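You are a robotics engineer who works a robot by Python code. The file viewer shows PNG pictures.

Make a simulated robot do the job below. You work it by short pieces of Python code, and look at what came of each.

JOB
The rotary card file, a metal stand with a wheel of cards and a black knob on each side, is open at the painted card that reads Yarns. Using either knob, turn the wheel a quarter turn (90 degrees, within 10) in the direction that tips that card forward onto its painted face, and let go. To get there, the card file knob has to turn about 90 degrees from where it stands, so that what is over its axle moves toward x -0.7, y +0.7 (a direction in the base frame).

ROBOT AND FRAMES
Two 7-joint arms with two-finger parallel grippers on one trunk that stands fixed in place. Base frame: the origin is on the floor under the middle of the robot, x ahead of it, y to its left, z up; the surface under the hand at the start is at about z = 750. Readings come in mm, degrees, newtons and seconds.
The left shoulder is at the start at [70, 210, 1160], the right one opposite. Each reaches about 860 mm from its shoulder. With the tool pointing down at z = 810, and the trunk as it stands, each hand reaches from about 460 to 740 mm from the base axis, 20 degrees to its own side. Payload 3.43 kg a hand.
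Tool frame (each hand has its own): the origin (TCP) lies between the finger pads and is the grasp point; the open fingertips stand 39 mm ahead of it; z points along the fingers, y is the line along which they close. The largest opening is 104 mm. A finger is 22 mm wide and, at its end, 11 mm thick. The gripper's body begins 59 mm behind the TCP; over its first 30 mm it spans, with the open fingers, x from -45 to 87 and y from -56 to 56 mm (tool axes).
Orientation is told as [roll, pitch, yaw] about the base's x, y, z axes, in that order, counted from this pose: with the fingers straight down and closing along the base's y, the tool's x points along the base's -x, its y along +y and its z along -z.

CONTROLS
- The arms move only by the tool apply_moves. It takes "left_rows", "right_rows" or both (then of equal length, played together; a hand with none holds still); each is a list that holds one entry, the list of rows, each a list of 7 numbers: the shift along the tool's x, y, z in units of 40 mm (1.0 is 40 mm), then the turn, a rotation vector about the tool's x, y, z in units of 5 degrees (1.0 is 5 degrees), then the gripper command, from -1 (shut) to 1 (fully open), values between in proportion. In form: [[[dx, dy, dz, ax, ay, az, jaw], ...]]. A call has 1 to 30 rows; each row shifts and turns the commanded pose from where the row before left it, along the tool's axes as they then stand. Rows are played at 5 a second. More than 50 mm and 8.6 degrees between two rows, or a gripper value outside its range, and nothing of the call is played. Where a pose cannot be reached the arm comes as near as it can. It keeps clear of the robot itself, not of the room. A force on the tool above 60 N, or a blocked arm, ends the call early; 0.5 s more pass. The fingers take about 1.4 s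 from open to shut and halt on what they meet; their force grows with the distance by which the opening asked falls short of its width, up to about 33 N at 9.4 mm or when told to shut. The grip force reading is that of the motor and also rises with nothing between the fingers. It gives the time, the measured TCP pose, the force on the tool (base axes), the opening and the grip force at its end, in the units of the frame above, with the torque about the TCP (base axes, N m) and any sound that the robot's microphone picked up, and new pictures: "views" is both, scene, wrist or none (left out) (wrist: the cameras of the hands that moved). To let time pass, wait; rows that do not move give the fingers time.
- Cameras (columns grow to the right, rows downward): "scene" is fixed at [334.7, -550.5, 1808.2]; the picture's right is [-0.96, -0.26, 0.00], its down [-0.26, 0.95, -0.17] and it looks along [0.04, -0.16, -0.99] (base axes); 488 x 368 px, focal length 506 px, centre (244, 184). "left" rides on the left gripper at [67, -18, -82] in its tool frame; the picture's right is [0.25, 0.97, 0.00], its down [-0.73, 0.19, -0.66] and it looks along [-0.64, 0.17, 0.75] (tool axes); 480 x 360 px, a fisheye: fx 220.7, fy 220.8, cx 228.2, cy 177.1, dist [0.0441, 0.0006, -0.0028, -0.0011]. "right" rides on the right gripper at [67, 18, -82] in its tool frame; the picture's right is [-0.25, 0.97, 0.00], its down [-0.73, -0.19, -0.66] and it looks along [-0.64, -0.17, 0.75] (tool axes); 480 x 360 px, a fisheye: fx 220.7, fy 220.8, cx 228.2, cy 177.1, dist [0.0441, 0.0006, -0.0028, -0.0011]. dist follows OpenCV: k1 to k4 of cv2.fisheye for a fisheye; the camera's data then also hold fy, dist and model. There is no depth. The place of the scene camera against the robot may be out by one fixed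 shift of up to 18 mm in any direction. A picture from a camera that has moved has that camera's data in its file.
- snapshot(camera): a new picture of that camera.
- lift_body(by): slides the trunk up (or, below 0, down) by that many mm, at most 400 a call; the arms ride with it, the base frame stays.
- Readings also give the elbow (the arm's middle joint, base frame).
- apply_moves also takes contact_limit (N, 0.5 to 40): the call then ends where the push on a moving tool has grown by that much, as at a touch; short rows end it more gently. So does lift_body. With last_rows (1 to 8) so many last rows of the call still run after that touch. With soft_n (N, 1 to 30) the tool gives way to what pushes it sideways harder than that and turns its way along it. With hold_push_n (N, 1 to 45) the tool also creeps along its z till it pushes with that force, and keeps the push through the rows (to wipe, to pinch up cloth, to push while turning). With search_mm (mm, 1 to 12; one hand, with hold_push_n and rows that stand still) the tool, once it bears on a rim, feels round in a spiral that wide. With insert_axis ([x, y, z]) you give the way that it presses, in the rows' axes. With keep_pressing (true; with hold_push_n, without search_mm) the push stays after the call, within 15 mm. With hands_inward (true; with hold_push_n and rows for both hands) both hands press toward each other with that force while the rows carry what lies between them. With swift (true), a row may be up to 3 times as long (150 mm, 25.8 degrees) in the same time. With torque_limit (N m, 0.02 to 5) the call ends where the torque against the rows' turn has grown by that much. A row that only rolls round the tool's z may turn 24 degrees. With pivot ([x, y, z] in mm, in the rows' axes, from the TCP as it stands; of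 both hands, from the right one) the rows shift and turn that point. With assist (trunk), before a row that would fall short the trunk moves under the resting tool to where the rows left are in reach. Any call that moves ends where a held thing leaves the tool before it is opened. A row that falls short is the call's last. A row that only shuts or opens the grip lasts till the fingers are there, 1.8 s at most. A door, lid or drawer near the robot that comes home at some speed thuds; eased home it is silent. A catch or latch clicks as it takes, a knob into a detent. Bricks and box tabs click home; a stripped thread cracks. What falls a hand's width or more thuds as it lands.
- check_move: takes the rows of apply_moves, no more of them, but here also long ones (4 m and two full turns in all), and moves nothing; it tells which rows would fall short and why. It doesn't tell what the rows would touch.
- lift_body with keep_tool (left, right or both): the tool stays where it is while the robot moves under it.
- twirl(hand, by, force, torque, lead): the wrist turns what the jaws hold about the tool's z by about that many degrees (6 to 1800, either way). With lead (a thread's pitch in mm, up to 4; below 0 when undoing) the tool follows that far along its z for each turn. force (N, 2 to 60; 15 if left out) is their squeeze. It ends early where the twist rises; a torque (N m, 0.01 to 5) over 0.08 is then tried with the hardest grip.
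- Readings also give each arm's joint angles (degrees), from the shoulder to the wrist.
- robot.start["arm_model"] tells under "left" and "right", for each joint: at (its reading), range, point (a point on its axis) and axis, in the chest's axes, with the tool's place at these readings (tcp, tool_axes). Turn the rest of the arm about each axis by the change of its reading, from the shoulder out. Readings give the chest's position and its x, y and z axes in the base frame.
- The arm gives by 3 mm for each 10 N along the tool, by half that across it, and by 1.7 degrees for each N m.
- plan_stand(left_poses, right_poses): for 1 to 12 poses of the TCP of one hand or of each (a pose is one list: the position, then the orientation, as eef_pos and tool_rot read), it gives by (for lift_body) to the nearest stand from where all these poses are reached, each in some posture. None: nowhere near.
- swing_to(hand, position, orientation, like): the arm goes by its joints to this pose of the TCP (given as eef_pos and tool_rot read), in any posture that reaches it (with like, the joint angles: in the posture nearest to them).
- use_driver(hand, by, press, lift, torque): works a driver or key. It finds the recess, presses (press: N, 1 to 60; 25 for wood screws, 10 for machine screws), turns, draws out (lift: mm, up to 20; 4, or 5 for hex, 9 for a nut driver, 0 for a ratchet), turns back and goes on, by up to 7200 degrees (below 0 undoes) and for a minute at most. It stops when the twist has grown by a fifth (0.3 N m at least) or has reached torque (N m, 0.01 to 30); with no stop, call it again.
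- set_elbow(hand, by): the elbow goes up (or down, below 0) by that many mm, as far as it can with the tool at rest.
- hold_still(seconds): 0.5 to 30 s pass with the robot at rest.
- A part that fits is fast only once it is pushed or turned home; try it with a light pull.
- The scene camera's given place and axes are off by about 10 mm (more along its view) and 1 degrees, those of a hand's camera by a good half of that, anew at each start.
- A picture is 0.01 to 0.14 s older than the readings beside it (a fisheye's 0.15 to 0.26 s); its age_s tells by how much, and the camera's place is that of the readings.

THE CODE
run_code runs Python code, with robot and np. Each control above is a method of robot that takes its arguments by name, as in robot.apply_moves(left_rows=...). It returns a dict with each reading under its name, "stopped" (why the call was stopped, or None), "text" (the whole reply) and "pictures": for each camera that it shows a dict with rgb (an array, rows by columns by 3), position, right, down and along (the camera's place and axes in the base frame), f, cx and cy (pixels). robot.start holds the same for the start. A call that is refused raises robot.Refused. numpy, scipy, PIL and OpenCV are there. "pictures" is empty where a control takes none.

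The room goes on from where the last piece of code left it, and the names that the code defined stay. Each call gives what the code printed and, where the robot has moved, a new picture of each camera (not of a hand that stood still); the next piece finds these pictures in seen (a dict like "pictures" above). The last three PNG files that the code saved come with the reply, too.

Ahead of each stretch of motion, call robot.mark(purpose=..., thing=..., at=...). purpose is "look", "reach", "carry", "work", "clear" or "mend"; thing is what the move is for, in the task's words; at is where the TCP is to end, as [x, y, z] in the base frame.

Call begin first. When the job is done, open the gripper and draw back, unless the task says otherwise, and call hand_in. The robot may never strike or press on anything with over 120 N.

Request:
begin()

```text
The code runs in /workdir/runs/start0.
time: 0.0
left_eef_pos: [306.0, -25.9, 1029.4]
left_tool_rot: [-0.1, 0.0, 0.1]
left_wrist_force: [-0.2, 0.1, -0.2]
left_ft_torque: [0.02, 0.0, -0.01]
left_finger_gap: 104.3
left_finger_force: 0.1
left_joint angles: [124.0, 2.6, -92.7, 127.3, -67.0, 26.1, -140.7]
left_elbow: [365.2, 195.2, 1358.4]
right_eef_pos: [411.3, -465.7, 1055.7]
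right_tool_rot: [0.0, 0.0, 0.0]
right_wrist_force: [-0.3, -0.2, -0.1]
right_ft_torque: [0.03, 0.04, -0.02]
right_finger_gap: 104.0
right_finger_force: 0.0
right_joint angles: [-21.4, 130.1, 13.3, 101.8, -68.5, 33.4, 120.7]
right_elbow: [181.3, -476.8, 1369.4]
trunk travel left (down, up): [-655.0, 285.0]
chest position: [-7.1, -0.8, 1161.5]
chest axes: [[1.0, 0.0002, 0.0055], [-0.0002, 1.0, 0.0002], [-0.0055, -0.0002, 1.0]]
at 0 s; pictures: scene, right, left
```

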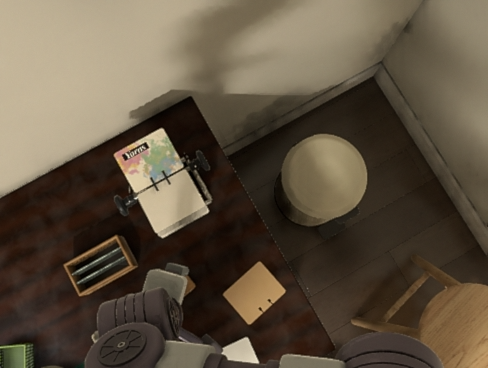

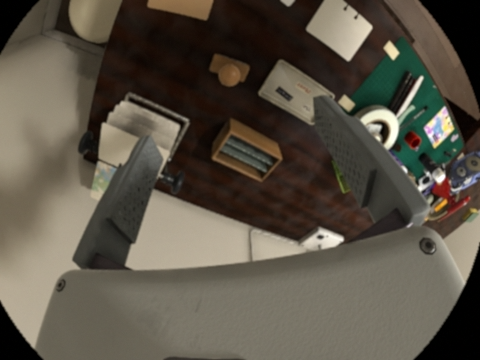

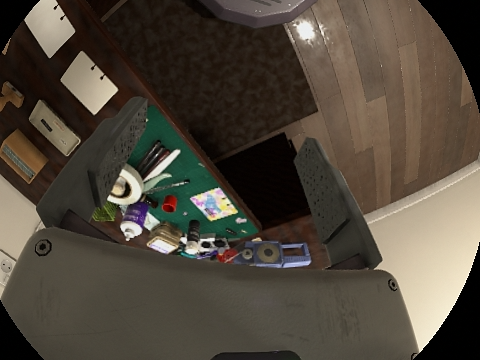

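```python
from PIL import Image
import cv2
P=robot.start["pictures"]
for k,v in P.items():
    print(k,{a:b for a,b in v.items() if a!='rgb'})
def crop(p,box,s,name):
    im=Image.fromarray(np.asarray(p['rgb']).astype(np.uint8)).crop(box)
    im=im.resize((im.width*s,im.height*s),Image.BICUBIC); im.save(name)
def cropg(p,box,s,name,g=0.6):
    a=(np.asarray(p['rgb'])/255.)**g*255
    im=Image.fromarray(a.astype(np.uint8)).crop(box)
    im=im.resize((im.width*s,im.height*s),Image.BICUBIC); im.save(name)
cropg(P['scene'],(100,115,230,245),8,'s.png')
cropg(P['right'],(65,80,205,220),7,'r.png')
print(robot.start['arm_model'])
print(robot.start.keys())
```

```text
scene {'position': array([ 334.7, -550.5, 1808.2]), 'right': array([-0.965 , -0.2623,  0.    ]), 'down': array([-0.2586,  0.9515, -0.167 ]), 'along': array([ 0.0438, -0.1611, -0.986 ]), 'f': 505.5, 'cx': 244.0, 'cy': 184.0, 'age_s': 0.056}
right {'position': array([ 343.5, -448.2, 1136.7]), 'right': array([2.521e-01, 9.677e-01, 3.000e-04]), 'down': array([ 0.7286, -0.1901,  0.658 ]), 'along': array([ 0.6369, -0.1658, -0.7529]), 'f': 220.7, 'cx': 228.2, 'cy': 177.1, 'fy': 220.8, 'dist': array([ 0.0441,  0.0006, -0.0028, -0.0011]), 'model': 'fisheye', 'age_s': 0.213}
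left {'position': array([ 238.4,  -42.7, 1111.9]), 'right': array([-0.2521,  0.9677,  0.0014]), 'down': array([0.7301, 0.1891, 0.6566]), 'along': array([ 0.6351,  0.1665, -0.7543]), 'f': 220.7, 'cx': 228.2, 'cy': 177.1, 'fy': 220.8, 'dist': array([ 0.0441,  0.0006, -0.0028, -0.0011]), 'model': 'fisheye', 'age_s': 0.247}
{'left': {'at': [123.98, 2.64, -92.66, 127.32, -67.04, 26.1, -140.71], 'range': [[-66.0, 170.0], [-23.0, 147.0], [-147.0, 147.0], [2.0, 144.0], [-84.0, 84.0], [-115.0, 115.0], [-172.0, 172.0]], 'point': [[76.4, 139.1, -2.0], [76.4, 209.8, -2.0], [165.0, 214.7, 57.0], [373.6, 195.9, 194.3], [293.7, -4.6, 130.2], [318.8, -25.7, 61.9], [318.2, -25.7, 6.9]], 'axis': [[0.0, -1.0, 0.0002], [-0.5543, 0.0002, 0.8323], [-0.8314, -0.0461, -0.5538], [0.552, 0.0461, -0.8326], [-0.6999, 0.5683, -0.4326], [0.6326, 0.7744, -0.0062], [0.0103, -0.0004, 0.9999]], 'slides': [False, False, False, False, False, False, False], 'tcp': [316.7, -25.6, -137.6], 'tool_axes': [[-0.9999, -0.0008, 0.0103], [-0.0008, 1.0, 0.0004], [-0.0103, 0.0004, -0.9999]]}, 'right': {'at': [-21.4, 130.11, 13.28, 101.79, -68.5, 33.36, 120.66], 'range': [[-66.0, 170.0], [-23.0, 147.0], [-147.0, 147.0], [2.0, 144.0], [-84.0, 84.0], [-115.0, 115.0], [-172.0, 172.0]], 'point': [[76.4, -138.6, -1.9], [76.4, -209.3, -1.9], [101.8, -290.7, 61.9], [190.4, -476.3, 204.7], [404.4, -430.9, 151.0], [425.0, -466.8, 87.5], [424.4, -466.8, 32.5]], 'axis': [[0.0, -1.0, 0.0002], [-0.929, 0.0001, 0.37], [0.2384, -0.7647, 0.5987], [0.062, 0.6272, 0.7764], [0.4314, -0.7183, 0.5458], [0.8601, 0.51, -0.0087], [-0.0099, -0.0003, -1.0]], 'slides': [False, False, False, False, False, False, False], 'tcp': [423.0, -466.8, -112.0], 'tool_axes': [[-1.0, 0.0, 0.0099], [0.0, 1.0, -0.0003], [-0.0099, -0.0003, -1.0]]}}
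dict_keys(['stopped', 'text', 'time', 'left_eef_pos', 'left_tool_rot', 'left_wrist_force', 'left_ft_torque', 'left_finger_gap', 'left_finger_force', 'left_joint angles', 'left_elbow', 'right_eef_pos', 'right_tool_rot', 'right_wrist_force', 'right_ft_torque', 'right_finger_gap', 'right_finger_force', 'right_joint angles', 'right_elbow', 'trunk travel left (down, up)', 'chest position', 'chest axes', 'pictures', 'arm_model'])
at 0 s; pictures: s.png, r.png
```

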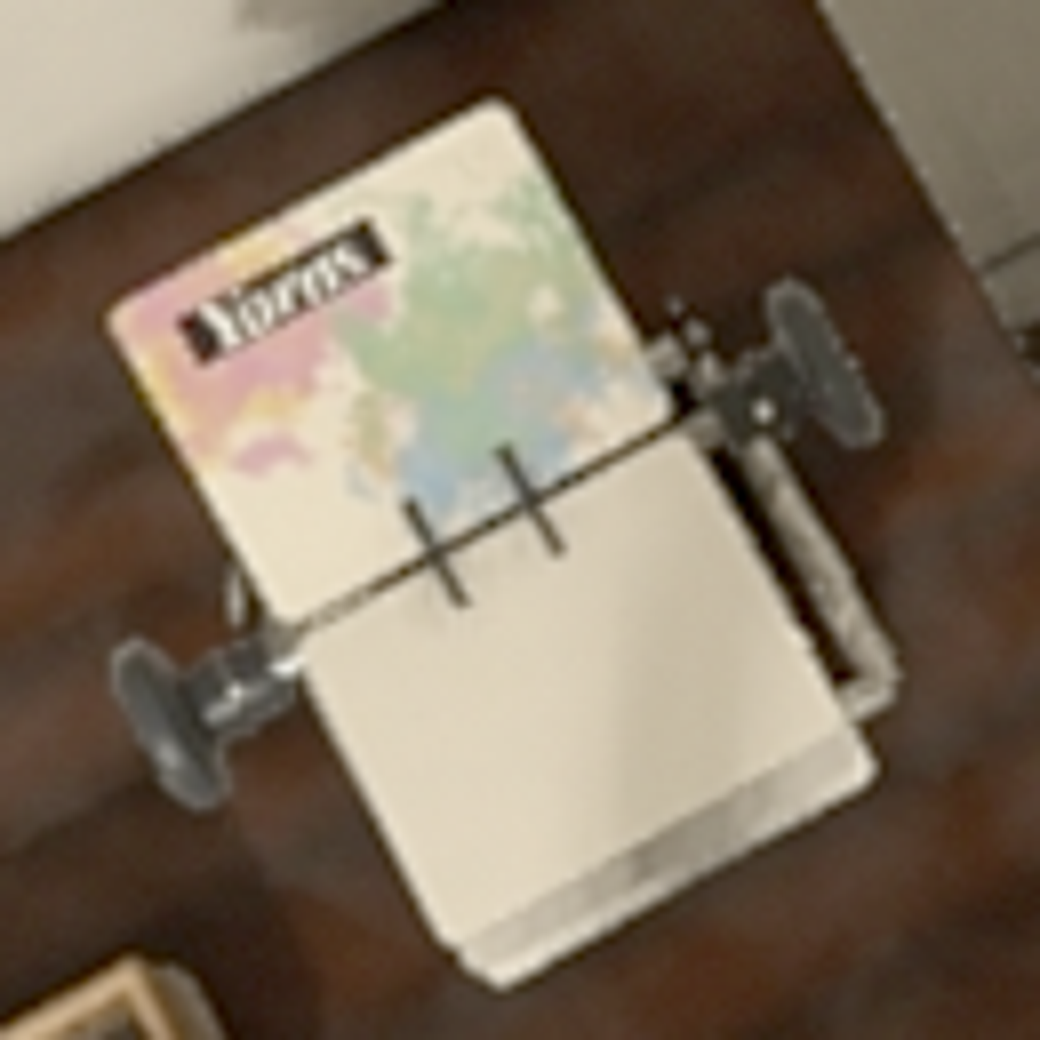

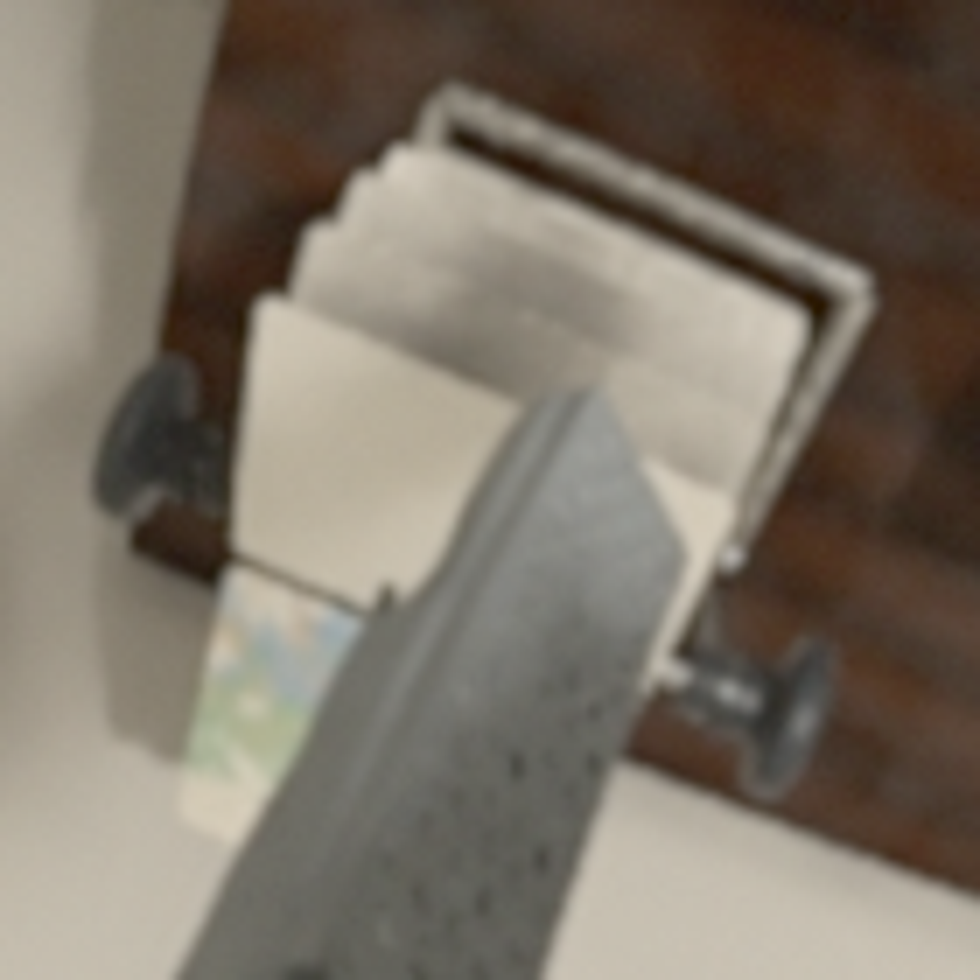

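```python
from scipy.spatial.transform import Rotation as Rot
np.set_printoptions(precision=2,suppress=True)
def ray(p,u,v):
    if p.get('model')=='fisheye':
        x=(u-p['cx'])/p['f']; y=(v-p['cy'])/p['fy']; td=np.hypot(x,y); t=td; k=p['dist']
        for i in range(30):
            t=td/(1+k[0]*t**2+k[1]*t**4+k[2]*t**6+k[3]*t**8)
        d=np.array([x/td*np.sin(t),y/td*np.sin(t),np.cos(t)])
    else:
        d=np.array([(u-p['cx'])/p['f'],(v-p['cy'])/p['f'],1])
    w=d[0]*p['right']+d[1]*p['down']+d[2]*p['along']
    return np.array(p['position']),w/np.linalg.norm(w)
def proj(p,X):
    d=np.array(X)-p['position']; x,y,z=d@p['right'],d@p['down'],d@p['along']
    if p.get('model')=='fisheye':
        r=np.hypot(x,y);t=np.arctan2(r,z);k=p['dist'];td=t*(1+k[0]*t**2+k[1]*t**4+k[2]*t**6+k[3]*t**8)
        return np.stack([p['cx']+p['f']*td*x/r,p['cy']+p['fy']*td*y/r],-1)
    return np.stack([p['cx']+p['f']*x/z,p['cy']+p['f']*y/z],-1)
def tri(rs):
    A=np.zeros((3,3));b=np.zeros(3)
    for o,d in rs:
        M=np.eye(3)-np.outer(d,d);A+=M;b+=M@o
    X=np.linalg.solve(A,b)
    return X,[round(float(np.linalg.norm(np.cross(X-o,d))),1) for o,d in rs]
def onz(p,u,v,z):
    o,d=ray(p,u,v);return o+d*(z-o[2])/d[2]
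S=P['scene'];R0=P['right']
s=lambda x,y:(100+x/8-.5,115+y/8-.5)
r=lambda x,y:(65+x/7-.5,80+y/7-.5)
for n,a,b in [('A',(170,725),(792,718)),('B',(825,362),(145,437)),('cardcornerB',(500,92),(175,820)),('front card corner B',(850,720),(258,295)),('front card corner A',(445,950),(735,500)),('hingeB',(678,422),(230,558)),('base front B',(897,695),(447,85))]:
    print(n,tri([ray(S,*s(*a)),ray(R0,*r(*b))]))
for n,uv in [('tablecorner',(191,97)),('tableback',(0,196)),('tableside',(330,340)),('box1',(65,265)),('box2',(121,235)),('box3',(137,265)),('box4',(81,295))]:
    print(n,onz(S,*uv,750),onz(S,*uv,800))
cropg(P['scene'],(0,80,340,368),3,'s.png')
cropg(P['right'],(60,0,380,270),3,'r.png')
```

```text
A (array([ 596.35, -610.63,  827.58]), [4.7, 4.7])
B (array([ 459.73, -736.34,  839.6 ]), [9.1, 9.1])
cardcornerB (array([ 548.65, -772.28,  880.27]), [7.5, 7.5])
front card corner B (array([ 425.18, -648.67,  880.13]), [9.2, 9.2])
front card corner A (array([ 505.84, -576.2 ,  865.68]), [7.5, 7.5])
hingeB (array([ 486.53, -708.95,  865.85]), [8.7, 8.7])
base front B (array([ 430.79, -674.41,  723.83]), [9.8, 9.8])
tablecorner [ 544.16 -879.21  750.  ] [ 534.27 -863.68  800.  ]
tableback [ 872.86 -563.22  750.  ] [ 847.43 -562.62  800.  ]
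tableside [ 130.53 -460.84  750.  ] [ 140.18 -465.07  800.  ]
box1 [ 694.21 -462.47  750.  ] [ 677.22 -466.63  800.  ]
box2 [ 601.15 -551.85  750.  ] [ 588.56 -551.79  800.  ]
box3 [ 550.6  -501.51  750.  ] [ 540.4  -503.82  800.  ]
box4 [ 643.24 -413.49  750.  ] [ 628.66 -419.96  800.  ]
at 0 s; pictures: s.png, r.png
```

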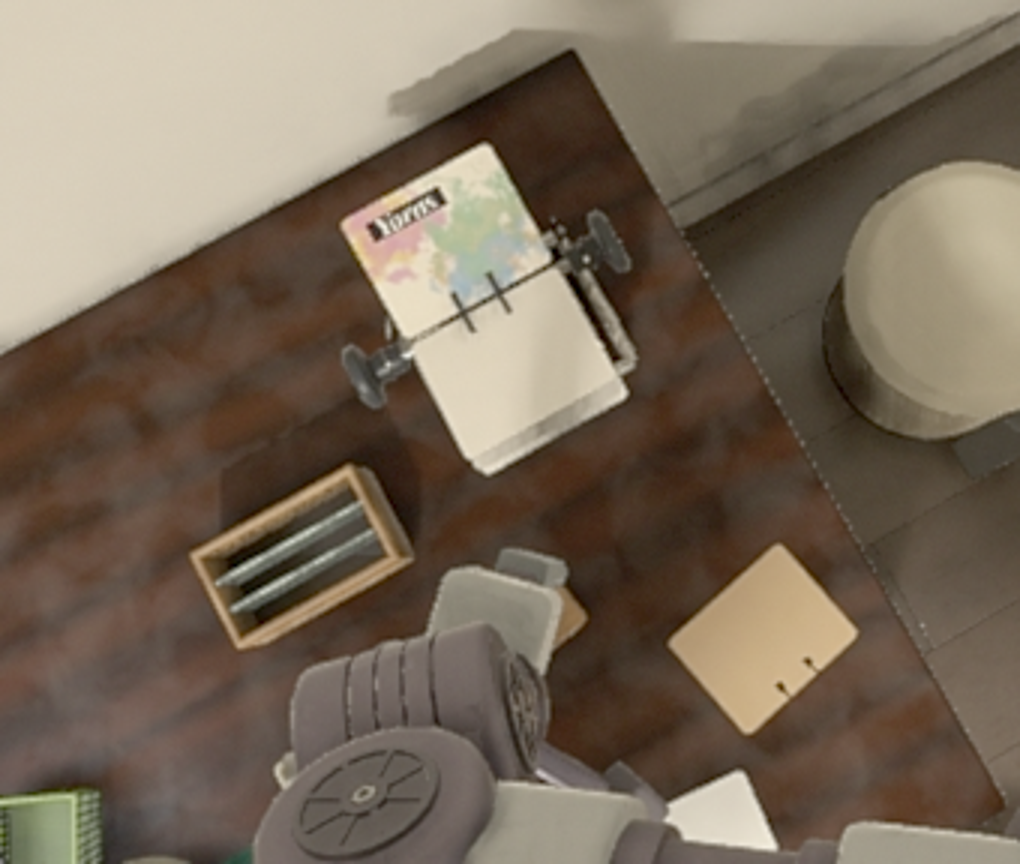

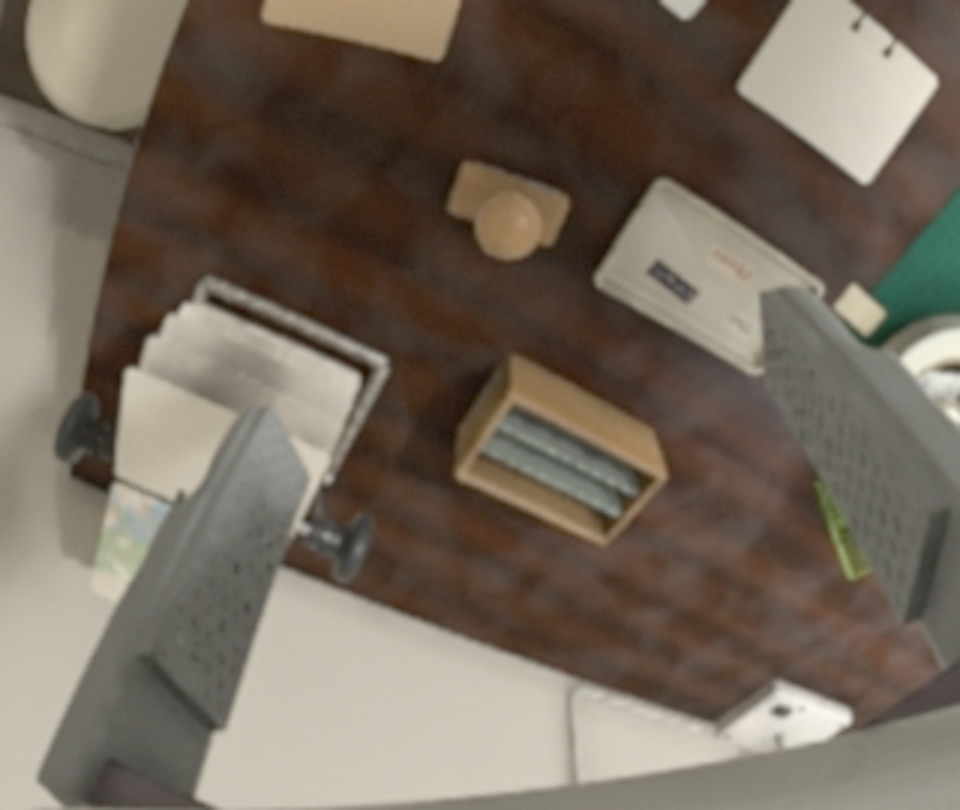

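```python
def avg(cam,n=6):
    ps=[robot.snapshot(camera=cam)['pictures'][cam] for i in range(n)]
    p=dict(ps[-1]); p['rgb']=np.mean([np.asarray(q['rgb'],float) for q in ps],0); return p
S=avg('scene');R0=avg('right');L0=avg('left')
cropg(S,(50,215,300,368),4,'s.png')
cropg(R0,(130,0,380,190),4,'r.png')
cropg(L0,(0,0,200,240),4,'l.png')
```

```text
at 0 s; pictures: s.png, r.png, l.png
```

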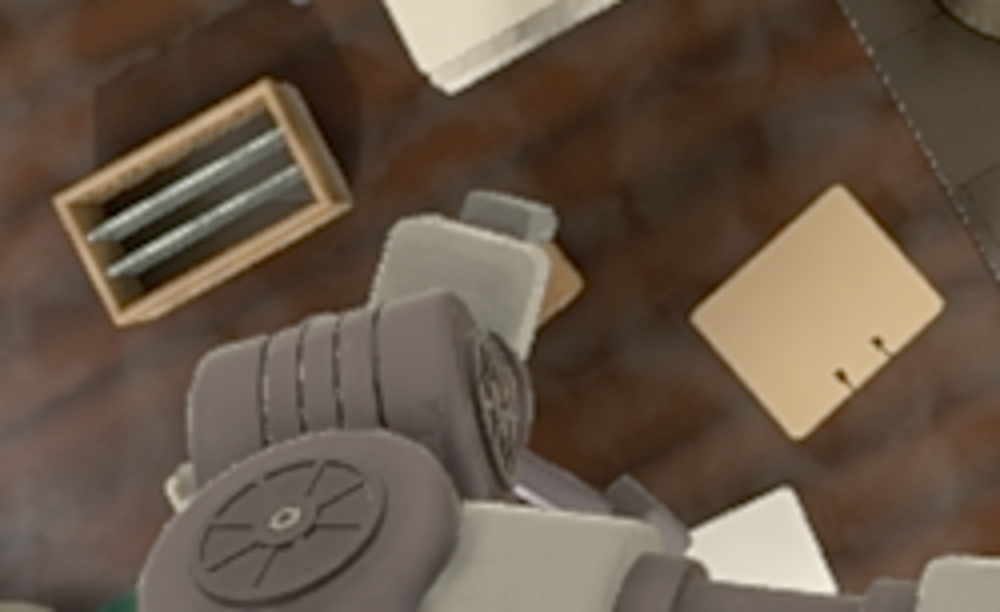

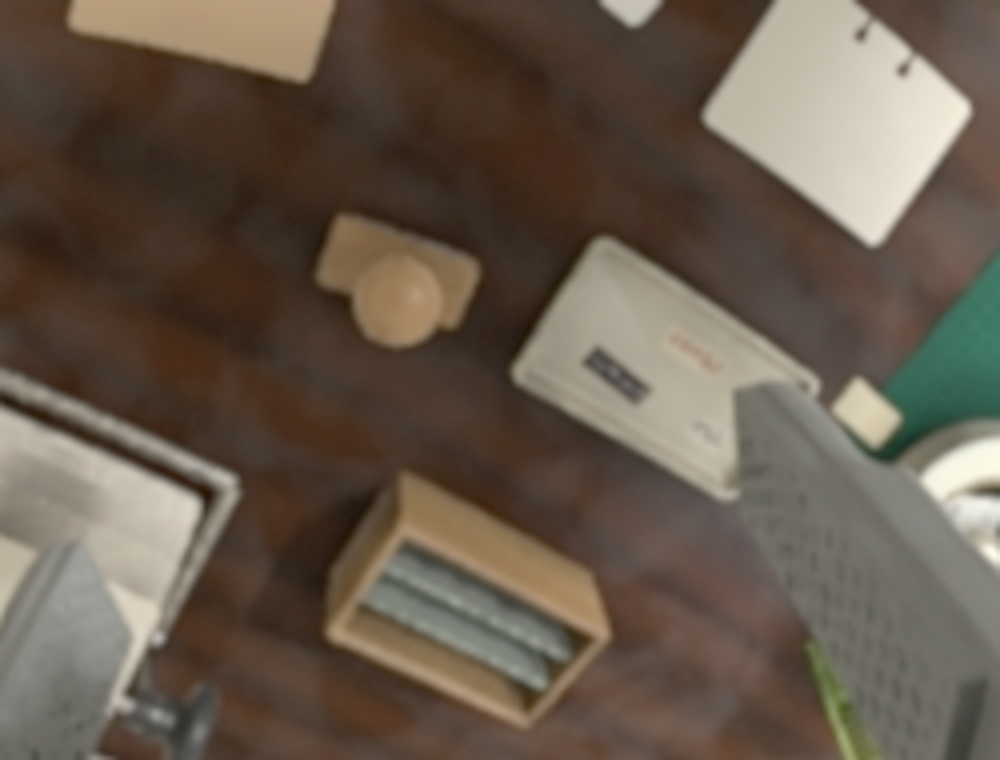

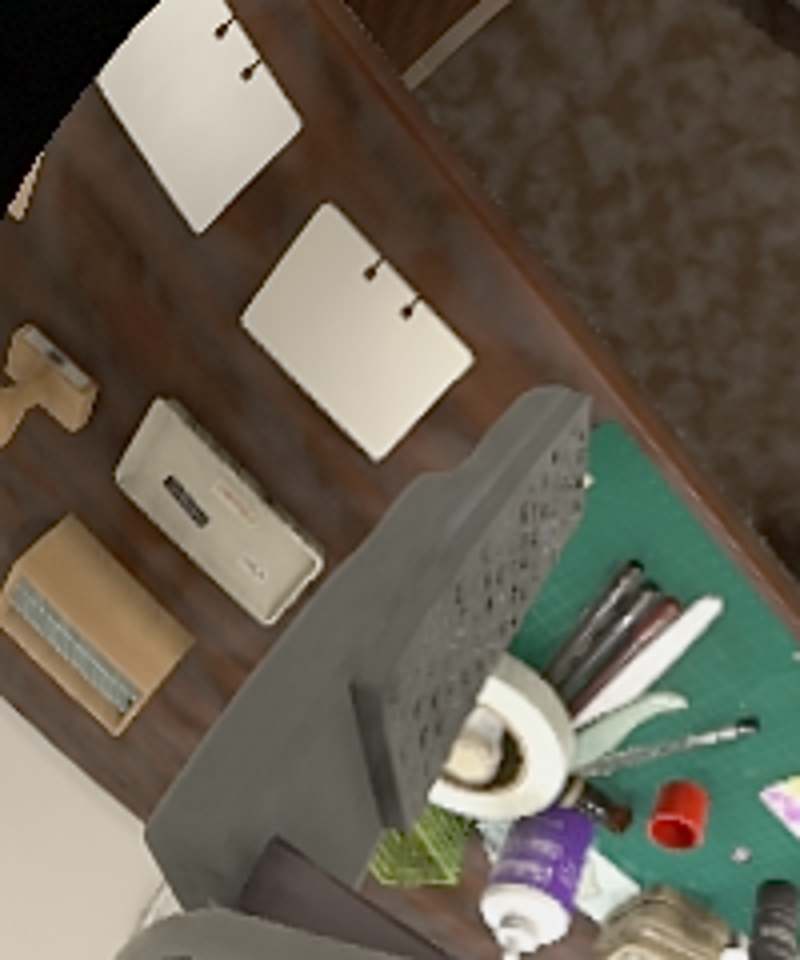

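```python
from scipy.optimize import least_squares
s2=lambda x,y:(50+x/4-.5,215+y/4-.5)
r2=lambda x,y:(130+x/4-.5,y/4-.5)
l2=lambda x,y:(x/4-.5,y/4-.5)
r3=lambda x,y:(60+x/3-.5,y/3-.5)
s3=lambda x,y:(x/3-.5,80+y/3-.5)
obs={
'A':({'S':s(170,725),'R':r(792,718)},None),
'B':({'S':s(825,362),'R':r(145,437)},None),
'ycB':({'S':s(497,97),'R':r(180,815)},None),
'fcB':({'S':s(850,720),'R':r(260,297)},None),
'fcA':({'S':s(448,947),'R':r(733,502)},None),
'hB':({'S':s(678,422),'R':r(230,558)},None),
'baseB':({'S':s(897,695),'R':r(447,85)},None),
'tan1':({'S':s2(838,184),'R':r2(70,27)},750),
'tan2':({'S':s2(692,318),'R':r2(306,81),'L':l2(18,221)},750),
'w1':({'R':r2(637,27),'L':l2(200,233)},750),
'w2a':({'R':r2(703,120),'L':l2(242,321)},750),
'w2b':({'R':r2(875,247),'L':l2(377,461)},750),
'w2c':({'R':r2(972,109),'L':l2(474,358)},750),
'h1':({'R':r2(862,35),'L':l2(371,273)},750),
'h2':({'R':r2(904,70),'L':l2(407,311)},750),
'bx1':({'S':s2(52,199),'R':r2(526,727),'L':l2(117,737)},None),
'bx2':({'S':s2(270,77),'R':r2(326,636)},None),
'bx3':({'S':s2(332,204),'R':r2(402,523)},None),
'bx4':({'S':s2(118,327),'R':r2(611,634)},None),
'bx3b':({'S':s2(353,206),'R':r2(404,470),'L':l2(70,514)},750),
'tc':({'S':s3(574,48),'R':r(128,548)},750),
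}
cams={'S':S,'R':R0,'L':L0}
def adj(p,d):
    q=dict(p);Rm=Rot.from_rotvec(np.radians(d[3:])).as_matrix()
    q['position']=p['position']+d[:3]
    for k in('right','down','along'):q[k]=Rm@p[k]
    return q
names=list(obs)
X0=np.concatenate([tri([ray(cams[c],*uv) for c,uv in obs[n][0].items()])[0] for n in names])
def res(x):
    cs={c:adj(cams[c],x[6*i:6*i+6]) for i,c in enumerate('SRL')}
    out=list(x[:3]/10)+list(x[3:6]/.7)+list(x[6:9]/3.5)+list(x[9:12]/.4)+list(x[12:15]/3.5)+list(x[15:18]/.4)+[x[18]/4]
    X=x[19:].reshape(-1,3)
    for n,p in zip(names,X):
        for c,uv in obs[n][0].items(): out+=list((proj(cs[c],p)-uv)/.6)
        if obs[n][1]: out.append((p[2]-750-x[18])/.7)
    out.append((X[0,2]-X[1,2])/.5);out.append((X[3,2]-X[4,2])/.5)
    return np.array(out)
sol=least_squares(res,np.concatenate([np.zeros(19),X0]),loss='soft_l1')
print(sol.cost,sol.x[:19])
XX=dict(zip(names,sol.x[19:].reshape(-1,3)))
cs={c:adj(cams[c],sol.x[6*i:6*i+6]) for i,c in enumerate('SRL')}
for n in names: print(n,XX[n],[proj(cs[c],XX[n])-uv for c,uv in obs[n][0].items()])
d=XX['A']-XX['B'];print(np.linalg.norm(d),np.degrees(np.arctan2(d[1],d[0])))
Sa=cs['S'];z=XX['A'][2]
print('dia',np.linalg.norm(onz(Sa,*s(125,642),z)-onz(Sa,*s(213,808),z)),np.linalg.norm(onz(Sa,*s(778,282),z)-onz(Sa,*s(870,446),z)))
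for uv in [s3(574,48),s3(0,357),s3(1003,805)]: print(onz(Sa,*uv,750))
cropg(S,(172,140,222,210),14,'s.png',.5)
cropg(S,(105,178,150,223),18,'l.png',.5)
cropg(R0,(72,120,112,165),18,'r.png',.5)
```

```text
5.65497262147501 [-9.15 -1.66 -6.11  0.37  0.74  0.1   0.12 -0.1   1.12 -0.46  0.06 -0.14
  0.73  0.31  0.48  0.11 -0.19  0.22 -1.23]
A [ 567.19 -600.08  860.25] [array([-0.07, -0.05]), array([ 0.01, -0.11])]
B [ 443.53 -723.78  860.23] [array([-0.02,  0.07]), array([-0.07,  0.05])]
ycB [ 528.91 -757.01  897.03] [array([ 0.02, -0.  ]), array([0.02, 0.01])]
fcB [ 411.08 -639.4   899.14] [array([-0.28, -0.02]), array([-0.12, -0.16])]
fcA [ 481.69 -567.63  899.14] [array([ 0.65, -0.18]), array([0.35, 0.22])]
hB [ 468.77 -696.7   886.28] [array([ 0.12, -0.01]), array([0.08, 0.07])]
baseB [ 414.33 -662.77  756.51] [array([-0.14, -0.01]), array([-0.07, -0.1 ])]
tan1 [ 286.49 -571.52  748.79] [array([0.25, 0.05]), array([0.09, 0.19])]
tan2 [ 341.37 -487.23  748.98] [array([ 0.04, -0.3 ]), array([0.09, 0.06]), array([ 0.37, -0.18])]
w1 [ 348.27 -353.44  748.74] [array([ 0.01, -0.09]), array([-0.03,  0.1 ])]
w2a [ 391.06 -331.98  748.6 ] [array([0.22, 0.01]), array([-0.34, -0.02])]
w2b [ 456.92 -256.76  748.78] [array([-0.02, -0.02]), array([0.02, 0.02])]
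w2c [ 395.64 -203.    748.77] [array([-0.02, -0.09]), array([0. , 0.1])]
h1 [ 361.09 -255.71  748.76] [array([0.06, 0.13]), array([-0.05, -0.14])]
h2 [ 377.19 -237.01  748.78] [array([0.01, 0.06]), array([ 0.  , -0.06])]
bx1 [ 656.58 -462.67  800.32] [array([ 0.13, -0.14]), array([ 0.11, -0.07]), array([0.06, 0.2 ])]
bx2 [ 572.43 -546.04  803.27] [array([-0.5 ,  0.36]), array([-0.7 , -0.18])]
bx3 [ 524.75 -495.72  800.83] [array([-0.14,  0.13]), array([-0.17, -0.05])]
bx4 [ 606.27 -413.09  801.76] [array([ 0.02, -0.07]), array([ 0.07, -0.  ])]
bx3b [ 524.36 -494.77  748.8 ] [array([-0.09,  0.08]), array([-0.2 , -0.12]), array([0.1, 0.1])]
tc [ 521.14 -873.84  748.7 ] [array([0.1 , 0.14]), array([-0.09,  0.28])]
174.90672185957754 45.01079610971662
dia 44.77461028612245 45.539880006857665
[ 521.18 -873.65  750.  ]
[ 842.84 -551.91  750.  ]
[  97.12 -443.64  750.  ]
at 0 s; pictures: s.png, l.png, r.png
```

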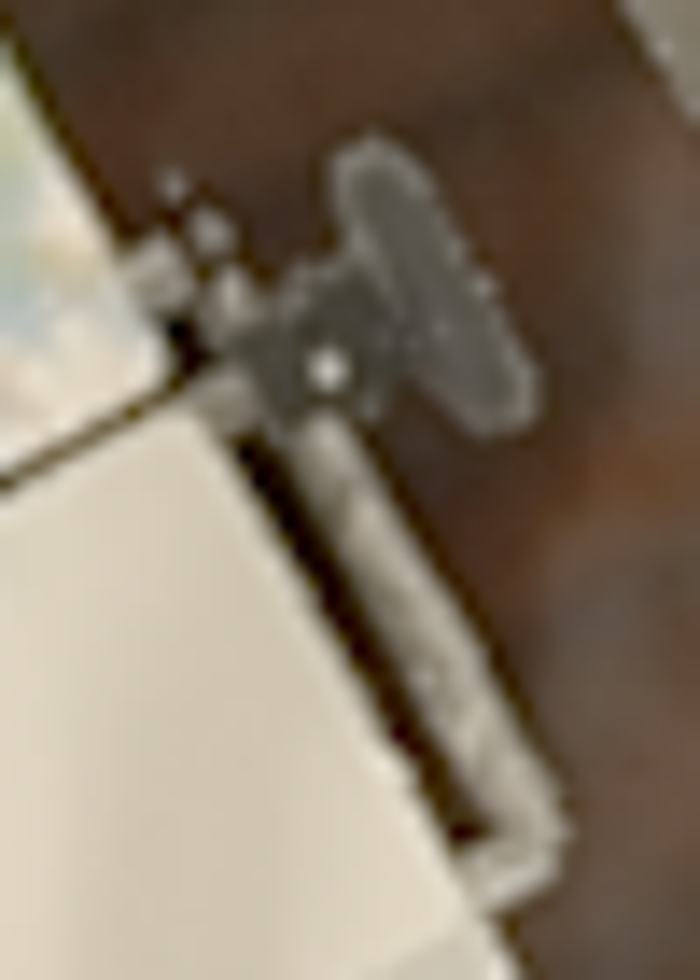

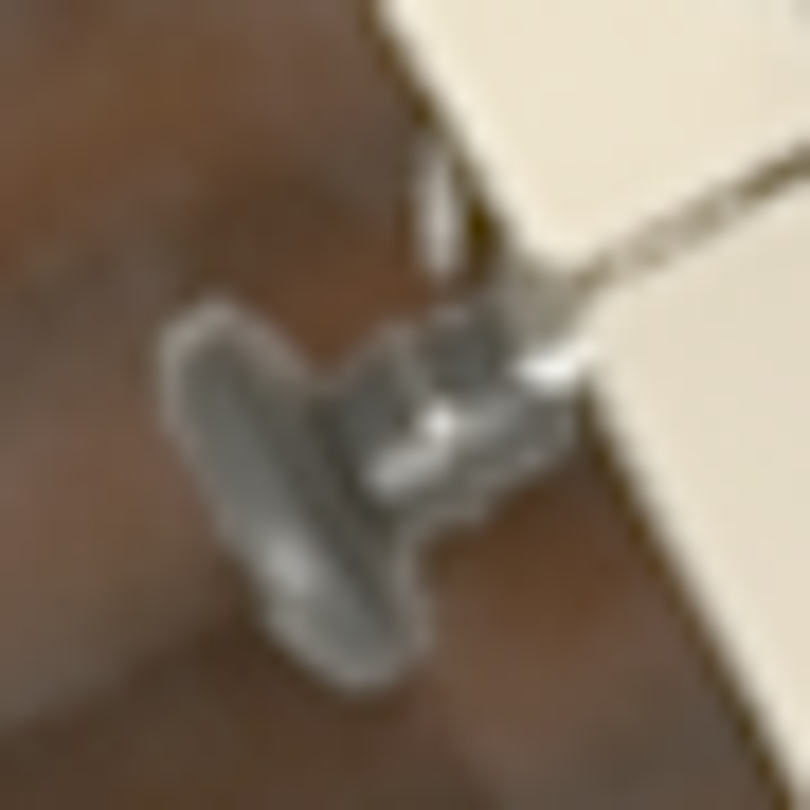

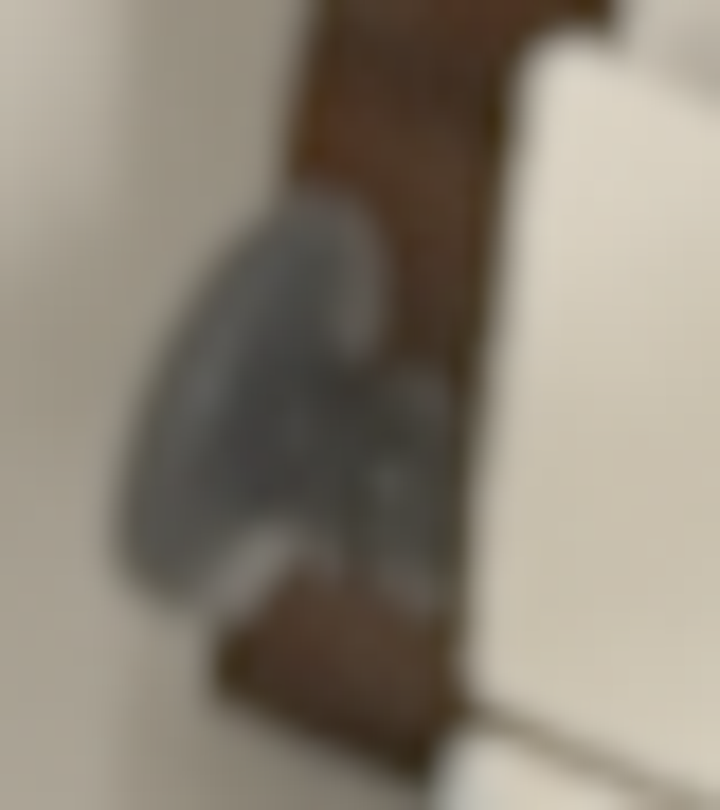

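```python
U=np.array([1,1,0])/2**.5;F=np.array([-1,1,0])/2**.5;Z=np.array([0,0,1.])
KA=XX['A'].copy();KB=XX['B'].copy()
R00=np.diag([-1.,1,-1])
def rpy2R(a): return Rot.from_euler('xyz',a,degrees=True).as_matrix()@R00
def R2rpy(R): return Rot.from_matrix(R@R00.T).as_euler('xyz',degrees=True)
def gpose(side,al,ph,camout=True,off=15,K=None):
    out=U if side=='A' else -U
    if K is None: K=KA if side=='A' else KB
    a,p=np.radians([al,ph]);rad=Z*np.cos(p)+F*np.sin(p)
    z=-(out*np.cos(a)+rad*np.sin(a))
    x=out*np.sin(a)-rad*np.cos(a)
    if not camout:x=-x
    return K-z*off,np.stack([x,np.cross(z,x),z],1)
def rows_from(p,R,poses,jaw):
    rows=[]
    for i,(q,Q) in enumerate(poses):
        j=jaw[i] if hasattr(jaw,'__len__') else jaw
        rows.append([float(v) for v in list(R.T@(q-p)/40)+list(np.degrees(Rot.from_matrix(R.T@Q).as_rotvec())/5)+[j]]);p,R=q,Q
    return rows
st=robot.start
p0=np.array(st['right_eef_pos']);Rr0=rpy2R(st['right_tool_rot'])
poses=[gpose('B',55,10,True,90)]+[gpose('B',55,10+a) for a in range(0,91,15)]
o=robot.check_move(right_rows=[rows_from(p0,Rr0,poses,1)]);print(o)
print(robot.plan_stand(right_poses=[[float(v) for v in list(p)+list(R2rpy(R))] for p,R in poses]))
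```

```text
{'stopped': None, 'text': 'right hand would fall short: row 2, 3 (row 2: joint 1 at its end (1 is at the shoulder); short by 69.0 mm and 0.0 degrees; another posture of the arm reaches the last pose; with assist the robot looks for a place from which the rows are in reach)', 'right hand would fall short': 'row 2, 3 (row 2: joint 1 at its end (1 is at the shoulder); short by 69.0 mm and 0.0 degrees; another posture of the arm reaches the last pose; with assist the robot looks for a place from which the rows are in reach)', 'pictures': {}}
{'stopped': None, 'text': 'by: None', 'by': None, 'pictures': {}}
at 0 s; pictures: scene
```

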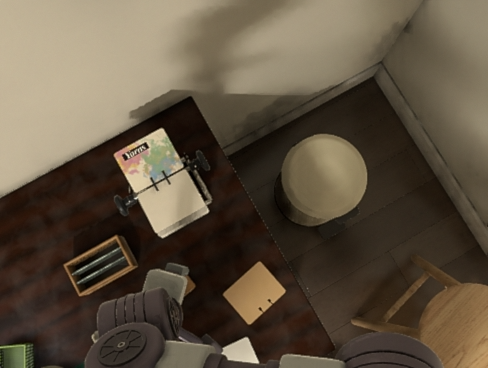

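```python
AM=st['arm_model']['right'];q_at=np.array(AM['at']);rng_=np.array(AM['range']);PT=np.array(AM['point']);AX=np.array(AM['axis']);AX/=np.linalg.norm(AX,axis=1)[:,None]
CP=np.array(st['chest position']);CA=np.array(st['chest axes']).T
def rod(a,t):
    K=np.array([[0,-a[2],a[1]],[a[2],0,-a[0]],[-a[1],a[0],0]]);return np.eye(3)+np.sin(t)*K+(1-np.cos(t))*K@K
def fk(q,dz=0):
    R=CA.copy();t=CP+[0,0,dz];pts=[];axs=[]
    for i in range(7):
        pts.append(R@PT[i]+t);axs.append(R@AX[i])
        Q=rod(AX[i],np.radians(q[i]-q_at[i]));t=t+R@(PT[i]-Q@PT[i]);R=R@Q
    return R@np.array(AM['tcp'])+t,R@np.array(AM['tool_axes']).T,np.array(pts),np.array(axs)
print(fk(q_at)[:3])
def ik(p,R,q,dz=0,it=60,m=3):
    q=np.array(q,float)
    lo,hi=rng_[:,0]+m,rng_[:,1]-m
    for k in range(it):
        t,Q,pts,axs=fk(q,dz)
        e=np.concatenate([p-t,200*Rot.from_matrix(R@Q.T).as_rotvec()])
        n=np.linalg.norm(e)
        if n<.3:break
        J=np.concatenate([np.cross(axs,t-pts).T,200*axs.T])
        if n>40:e=e*40/n
        for _ in range(3):
            dq=np.degrees(J.T@np.linalg.solve(J@J.T+(50+10*min(n,40))*np.eye(6),e))
            bad=((q<=lo)&(dq<0))|((q>=hi)&(dq>0))
            if not bad.any():break
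            J[:,bad]=0
        q=np.clip(q+dq,lo,hi)
    return q,n
rs=np.random.RandomState(0)
mx=0
for i in range(4000):
    q=rs.uniform(rng_[:,0],rng_[:,1]);t,Q,pts,_=fk(q);d=np.linalg.norm(pts[5]-pts[1])
    if d>mx:mx=d;qm=q
print(mx,qm)
sh=fk(q_at)[2][1]
for side in 'AB':
  for al in (0,30,45,60,75,90):
    print(side,al,[ (ph,)+tuple(int(np.linalg.norm(gpose(side,al,ph)[0]-200*gpose(side,al,ph)[1][:,2]-sh-[0,0,dz])) for dz in (0,-100,-200)) for ph in (0,15,30,45,90,105,120)])
```

```text
(array([ 416.61, -467.49, 1051.73]), array([[-1., -0., -0.],
       [-0.,  1., -0.],
       [ 0., -0., -1.]]), array([[  69.34, -139.38, 1159.99],
       [  69.35, -210.08, 1159.98],
       [  94.42, -291.49, 1223.9 ],
       [ 182.27, -477.1 , 1367.15],
       [ 396.56, -431.65, 1314.64],
       [ 417.51, -467.53, 1251.24],
       [ 417.21, -467.52, 1196.24]]))
656.8656981256914 [ 125.61   44.06  132.75   11.09    0.48  -52.94 -137.23]
A 0 [(0, 754, 720, 699), (15, 754, 720, 699), (30, 754, 720, 699), (45, 754, 720, 699), (90, 754, 720, 699), (105, 754, 720, 699), (120, 754, 720, 699)]
A 30 [(0, 707, 686, 680), (15, 683, 661, 654), (30, 664, 640, 631), (45, 650, 623, 611), (90, 655, 616, 591), (105, 671, 628, 599), (120, 692, 647, 615)]
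A 45 [(0, 684, 669, 670), (15, 649, 633, 632), (30, 620, 601, 597), (45, 599, 575, 568), (90, 606, 564, 537), (105, 631, 583, 550), (120, 662, 611, 573)]
A 60 [(0, 663, 654, 659), (15, 619, 608, 613), (30, 582, 566, 568), (45, 555, 533, 530), (90, 564, 518, 488), (105, 596, 543, 506), (120, 636, 580, 537)]
A 75 [(0, 648, 641, 650), (15, 597, 588, 597), (30, 553, 540, 546), (45, 521, 501, 500), (90, 532, 483, 451), (105, 569, 513, 472), (120, 617, 556, 509)]
A 90 [(0, 638, 632, 642), (15, 584, 577, 587), (30, 537, 526, 532), (45, 503, 484, 484), (90, 515, 464, 431), (105, 555, 497, 454), (120, 605, 543, 493)]
B 0 [(0, 763, 729, 708), (15, 763, 729, 708), (30, 763, 729, 708), (45, 763, 729, 708), (90, 763, 729, 708), (105, 763, 729, 708), (120, 763, 729, 708)]
B 30 [(0, 715, 695, 689), (15, 692, 671, 664), (30, 673, 649, 640), (45, 660, 633, 621), (90, 664, 625, 601), (105, 680, 638, 609), (120, 701, 656, 625)]
B 45 [(0, 691, 677, 678), (15, 657, 641, 641), (30, 628, 609, 606), (45, 608, 584, 577), (90, 615, 573, 546), (105, 639, 592, 559), (120, 670, 620, 583)]
B 60 [(0, 670, 660, 666), (15, 626, 615, 620), (30, 589, 574, 576), (45, 562, 541, 538), (90, 572, 526, 497), (105, 603, 551, 514), (120, 643, 588, 545)]
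B 75 [(0, 653, 646, 655), (15, 602, 594, 602), (30, 559, 546, 552), (45, 527, 507, 507), (90, 538, 490, 458), (105, 575, 520, 479), (120, 622, 562, 515)]
B 90 [(0, 641, 635, 645), (15, 587, 580, 590), (30, 541, 529, 536), (45, 507, 488, 488), (90, 519, 469, 436), (105, 559, 501, 458), (120, 608, 546, 497)]
at 0 s; pictures: none, as the robot has not moved
```

```python
import time
t0=time.time()
for side in 'BA':
  for cam in (True,False):
    for al,ph in ((45,25),(45,35),(55,20),(60,15),(60,25),(70,10),(70,20)):
        poses=[gpose(side,al,ph,cam,90)]+[gpose(side,al,ph+a,cam) for a in range(0,91,15)]
        o=robot.check_move(right_rows=[rows_from(p0,Rr0,poses,1)])
        print(side,cam,al,ph,round(np.degrees(Rot.from_matrix(Rr0.T@poses[0][1]).magnitude())),o['text'][:230])
        if time.time()-t0>100:break
print(time.time()-t0)
```

```text
B True 45 25 73 right hand would fall short: row 1, 2, 3, 4 (row 1: the arm can't take that pose from this posture; short by 6.0 mm and 1.0 degrees; the last pose is in reach with the trunk moved by -150.0 mm; with assist the robot looks for a pl
B True 45 35 79 right hand would fall short: row 8 (row 8: the arm is stretched; short by 3.0 mm and 13.0 degrees; the last pose is in reach with the trunk moved by -200.0 mm; with assist the robot looks for a place from which the rows are in rea
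B True 55 20 64 right hand would fall short: row 2 (row 2: joint 1 at its end (1 is at the shoulder); short by 4.0 mm and 0.0 degrees; another posture of the arm reaches the last pose; with assist the robot looks for a place from which the rows a
B True 60 15 59 every row is in reach
B True 60 25 64 every row is in reach
B True 70 10 52 every row is in reach
B True 70 20 56 every row is in reach
B False 45 25 130 right hand would fall short: row 1, 2, 3, 4, 5 (row 1: joint 1, 7 at its end (1 is at the shoulder); short by 34.0 mm and 13.0 degrees; the last pose is in reach with the trunk moved by -150.0 mm; with assist the robot looks for a
B False 45 35 127 right hand would fall short: row 8 (row 8: the arm is stretched; short by 3.0 mm and 13.0 degrees; the last pose is in reach with the trunk moved by -200.0 mm; with assist the robot looks for a place from which the rows are in rea
B False 55 20 132 right hand would fall short: row 1, 2, 3, 4, 5, 6, 7 (row 1: joint 1, 7 at its end (1 is at the shoulder); short by 19.0 mm and 8.0 degrees; another posture of the arm reaches the last pose; with assist the robot looks for a place
B False 60 15 133 right hand would fall short: row 1, 2, 3, 4, 5, 6, 7, 8 (row 1: joint 1, 7 at its end (1 is at the shoulder); short by 24.0 mm and 10.0 degrees; another posture of the arm reaches the last pose; with assist the robot looks for a p
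B False 60 25 131 every row is in reach
B False 70 10 134 right hand would fall short: row 1, 2, 3, 4, 5, 6, 7, 8 (row 1: joint 1, 7 at its end (1 is at the shoulder); short by 29.0 mm and 12.0 degrees; another posture of the arm reaches the last pose; with assist the robot looks for a p
B False 70 20 133 right hand would fall short: row 1, 2, 3, 4, 5, 6, 7, 8 (row 1: joint 1, 7 at its end (1 is at the shoulder); short by 45.0 mm and 22.0 degrees; another posture of the arm reaches the last pose; with assist the robot looks for a p
A True 45 25 149 right hand would fall short: row 1, 2, 3, 4, 5, 6, 7, 8 (row 1: joint 5, 7 at its end (1 is at the shoulder); short by 156.0 mm and 98.0 degrees; another posture of the arm reaches the last pose; with assist the robot looks for a 
A True 45 35 153 right hand would fall short: row 1, 2, 3, 4, 5, 6, 7, 8 (row 1: joint 5, 7 at its end (1 is at the shoulder); short by 158.0 mm and 104.0 degrees; the last pose is in reach with the trunk moved by -150.0 mm; with assist the robot 
A True 55 20 144 right hand would fall short: row 1, 2, 3, 4, 5, 6, 7, 8 (row 1: joint 5, 7 at its end (1 is at the shoulder); short by 143.0 mm and 91.0 degrees; another posture of the arm reaches the last pose; with assist the robot looks for a 
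A True 60 15 141 right hand would fall short: row 1, 2, 3, 4, 5, 6, 7, 8 (row 1: joint 5, 7 at its end (1 is at the shoulder); short by 134.0 mm and 85.0 degrees; another posture of the arm reaches the last pose; with assist the robot looks for a 
A True 60 25 144 right hand would fall short: row 1, 2, 3, 4, 5, 6, 7, 8 (row 1: joint 5, 7 at its end (1 is at the shoulder); short by 138.0 mm and 90.0 degrees; another posture of the arm reaches the last pose; with assist the robot looks for a 
A True 70 10 138 right hand would fall short: row 1, 2, 3, 4, 5, 6, 7, 8 (row 1: joint 5, 7 at its end (1 is at the shoulder); short by 121.0 mm and 75.0 degrees; another posture of the arm reaches the last pose; with assist the robot looks for a 
A True 70 20 140 right hand would fall short: row 1, 2, 3, 4, 5, 6, 7, 8 (row 1: joint 5, 7 at its end (1 is at the shoulder); short by 125.0 mm and 82.0 degrees; another posture of the arm reaches the last pose; with assist the robot looks for a 
A False 45 25 60 right hand would fall short: row 1, 2, 3, 4, 5, 6, 7, 8 (row 1: joint 2, 5 at its end (1 is at the shoulder); short by 111.0 mm and 28.0 degrees; another posture of the arm reaches the last pose; with assist the robot looks for a 
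A False 45 35 62 right hand would fall short: row 1, 2, 3, 4, 5, 6, 7, 8 (row 1: joint 2, 5 at its end (1 is at the shoulder); short by 99.0 mm and 26.0 degrees; the last pose is in reach with the trunk moved by -150.0 mm; with assist the robot lo
A False 55 20 55 right hand would fall short: row 1, 2, 3, 4, 5, 6, 7, 8 (row 1: joint 1, 2, 5 at its end (1 is at the shoulder); short by 76.0 mm and 18.0 degrees; another posture of the arm reaches the last pose; with assist the robot looks for 
A False 60 15 52 right hand would fall short: row 1, 2, 3, 4, 5, 6, 7, 8 (row 1: joint 1, 2, 5 at its end (1 is at the shoulder); short by 66.0 mm and 15.0 degrees; another posture of the arm reaches the last pose; with assist the robot looks for 
A False 60 25 54 right hand would fall short: row 1, 2, 3, 4, 5, 6, 7, 8 (row 1: joint 1, 2 at its end (1 is at the shoulder); short by 42.0 mm and 10.0 degrees; another posture of the arm reaches the last pose; with assist the robot looks for a p
A False 70 10 48 right hand would fall short: row 1, 2, 3, 4, 5, 6, 7, 8 (row 1: joint 1, 2 at its end (1 is at the shoulder); short by 42.0 mm and 9.0 degrees; another posture of the arm reaches the last pose; with assist the robot looks for a pl
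A False 70 20 50 right hand would fall short: row 2, 3, 4, 5, 6, 7, 8 (row 2: joint 1, 2 at its end (1 is at the shoulder); short by 70.0 mm and 0.0 degrees; another posture of the arm reaches the last pose; with assist the robot looks for a place
12.829963445663452
at 0 s; pictures: scene
```

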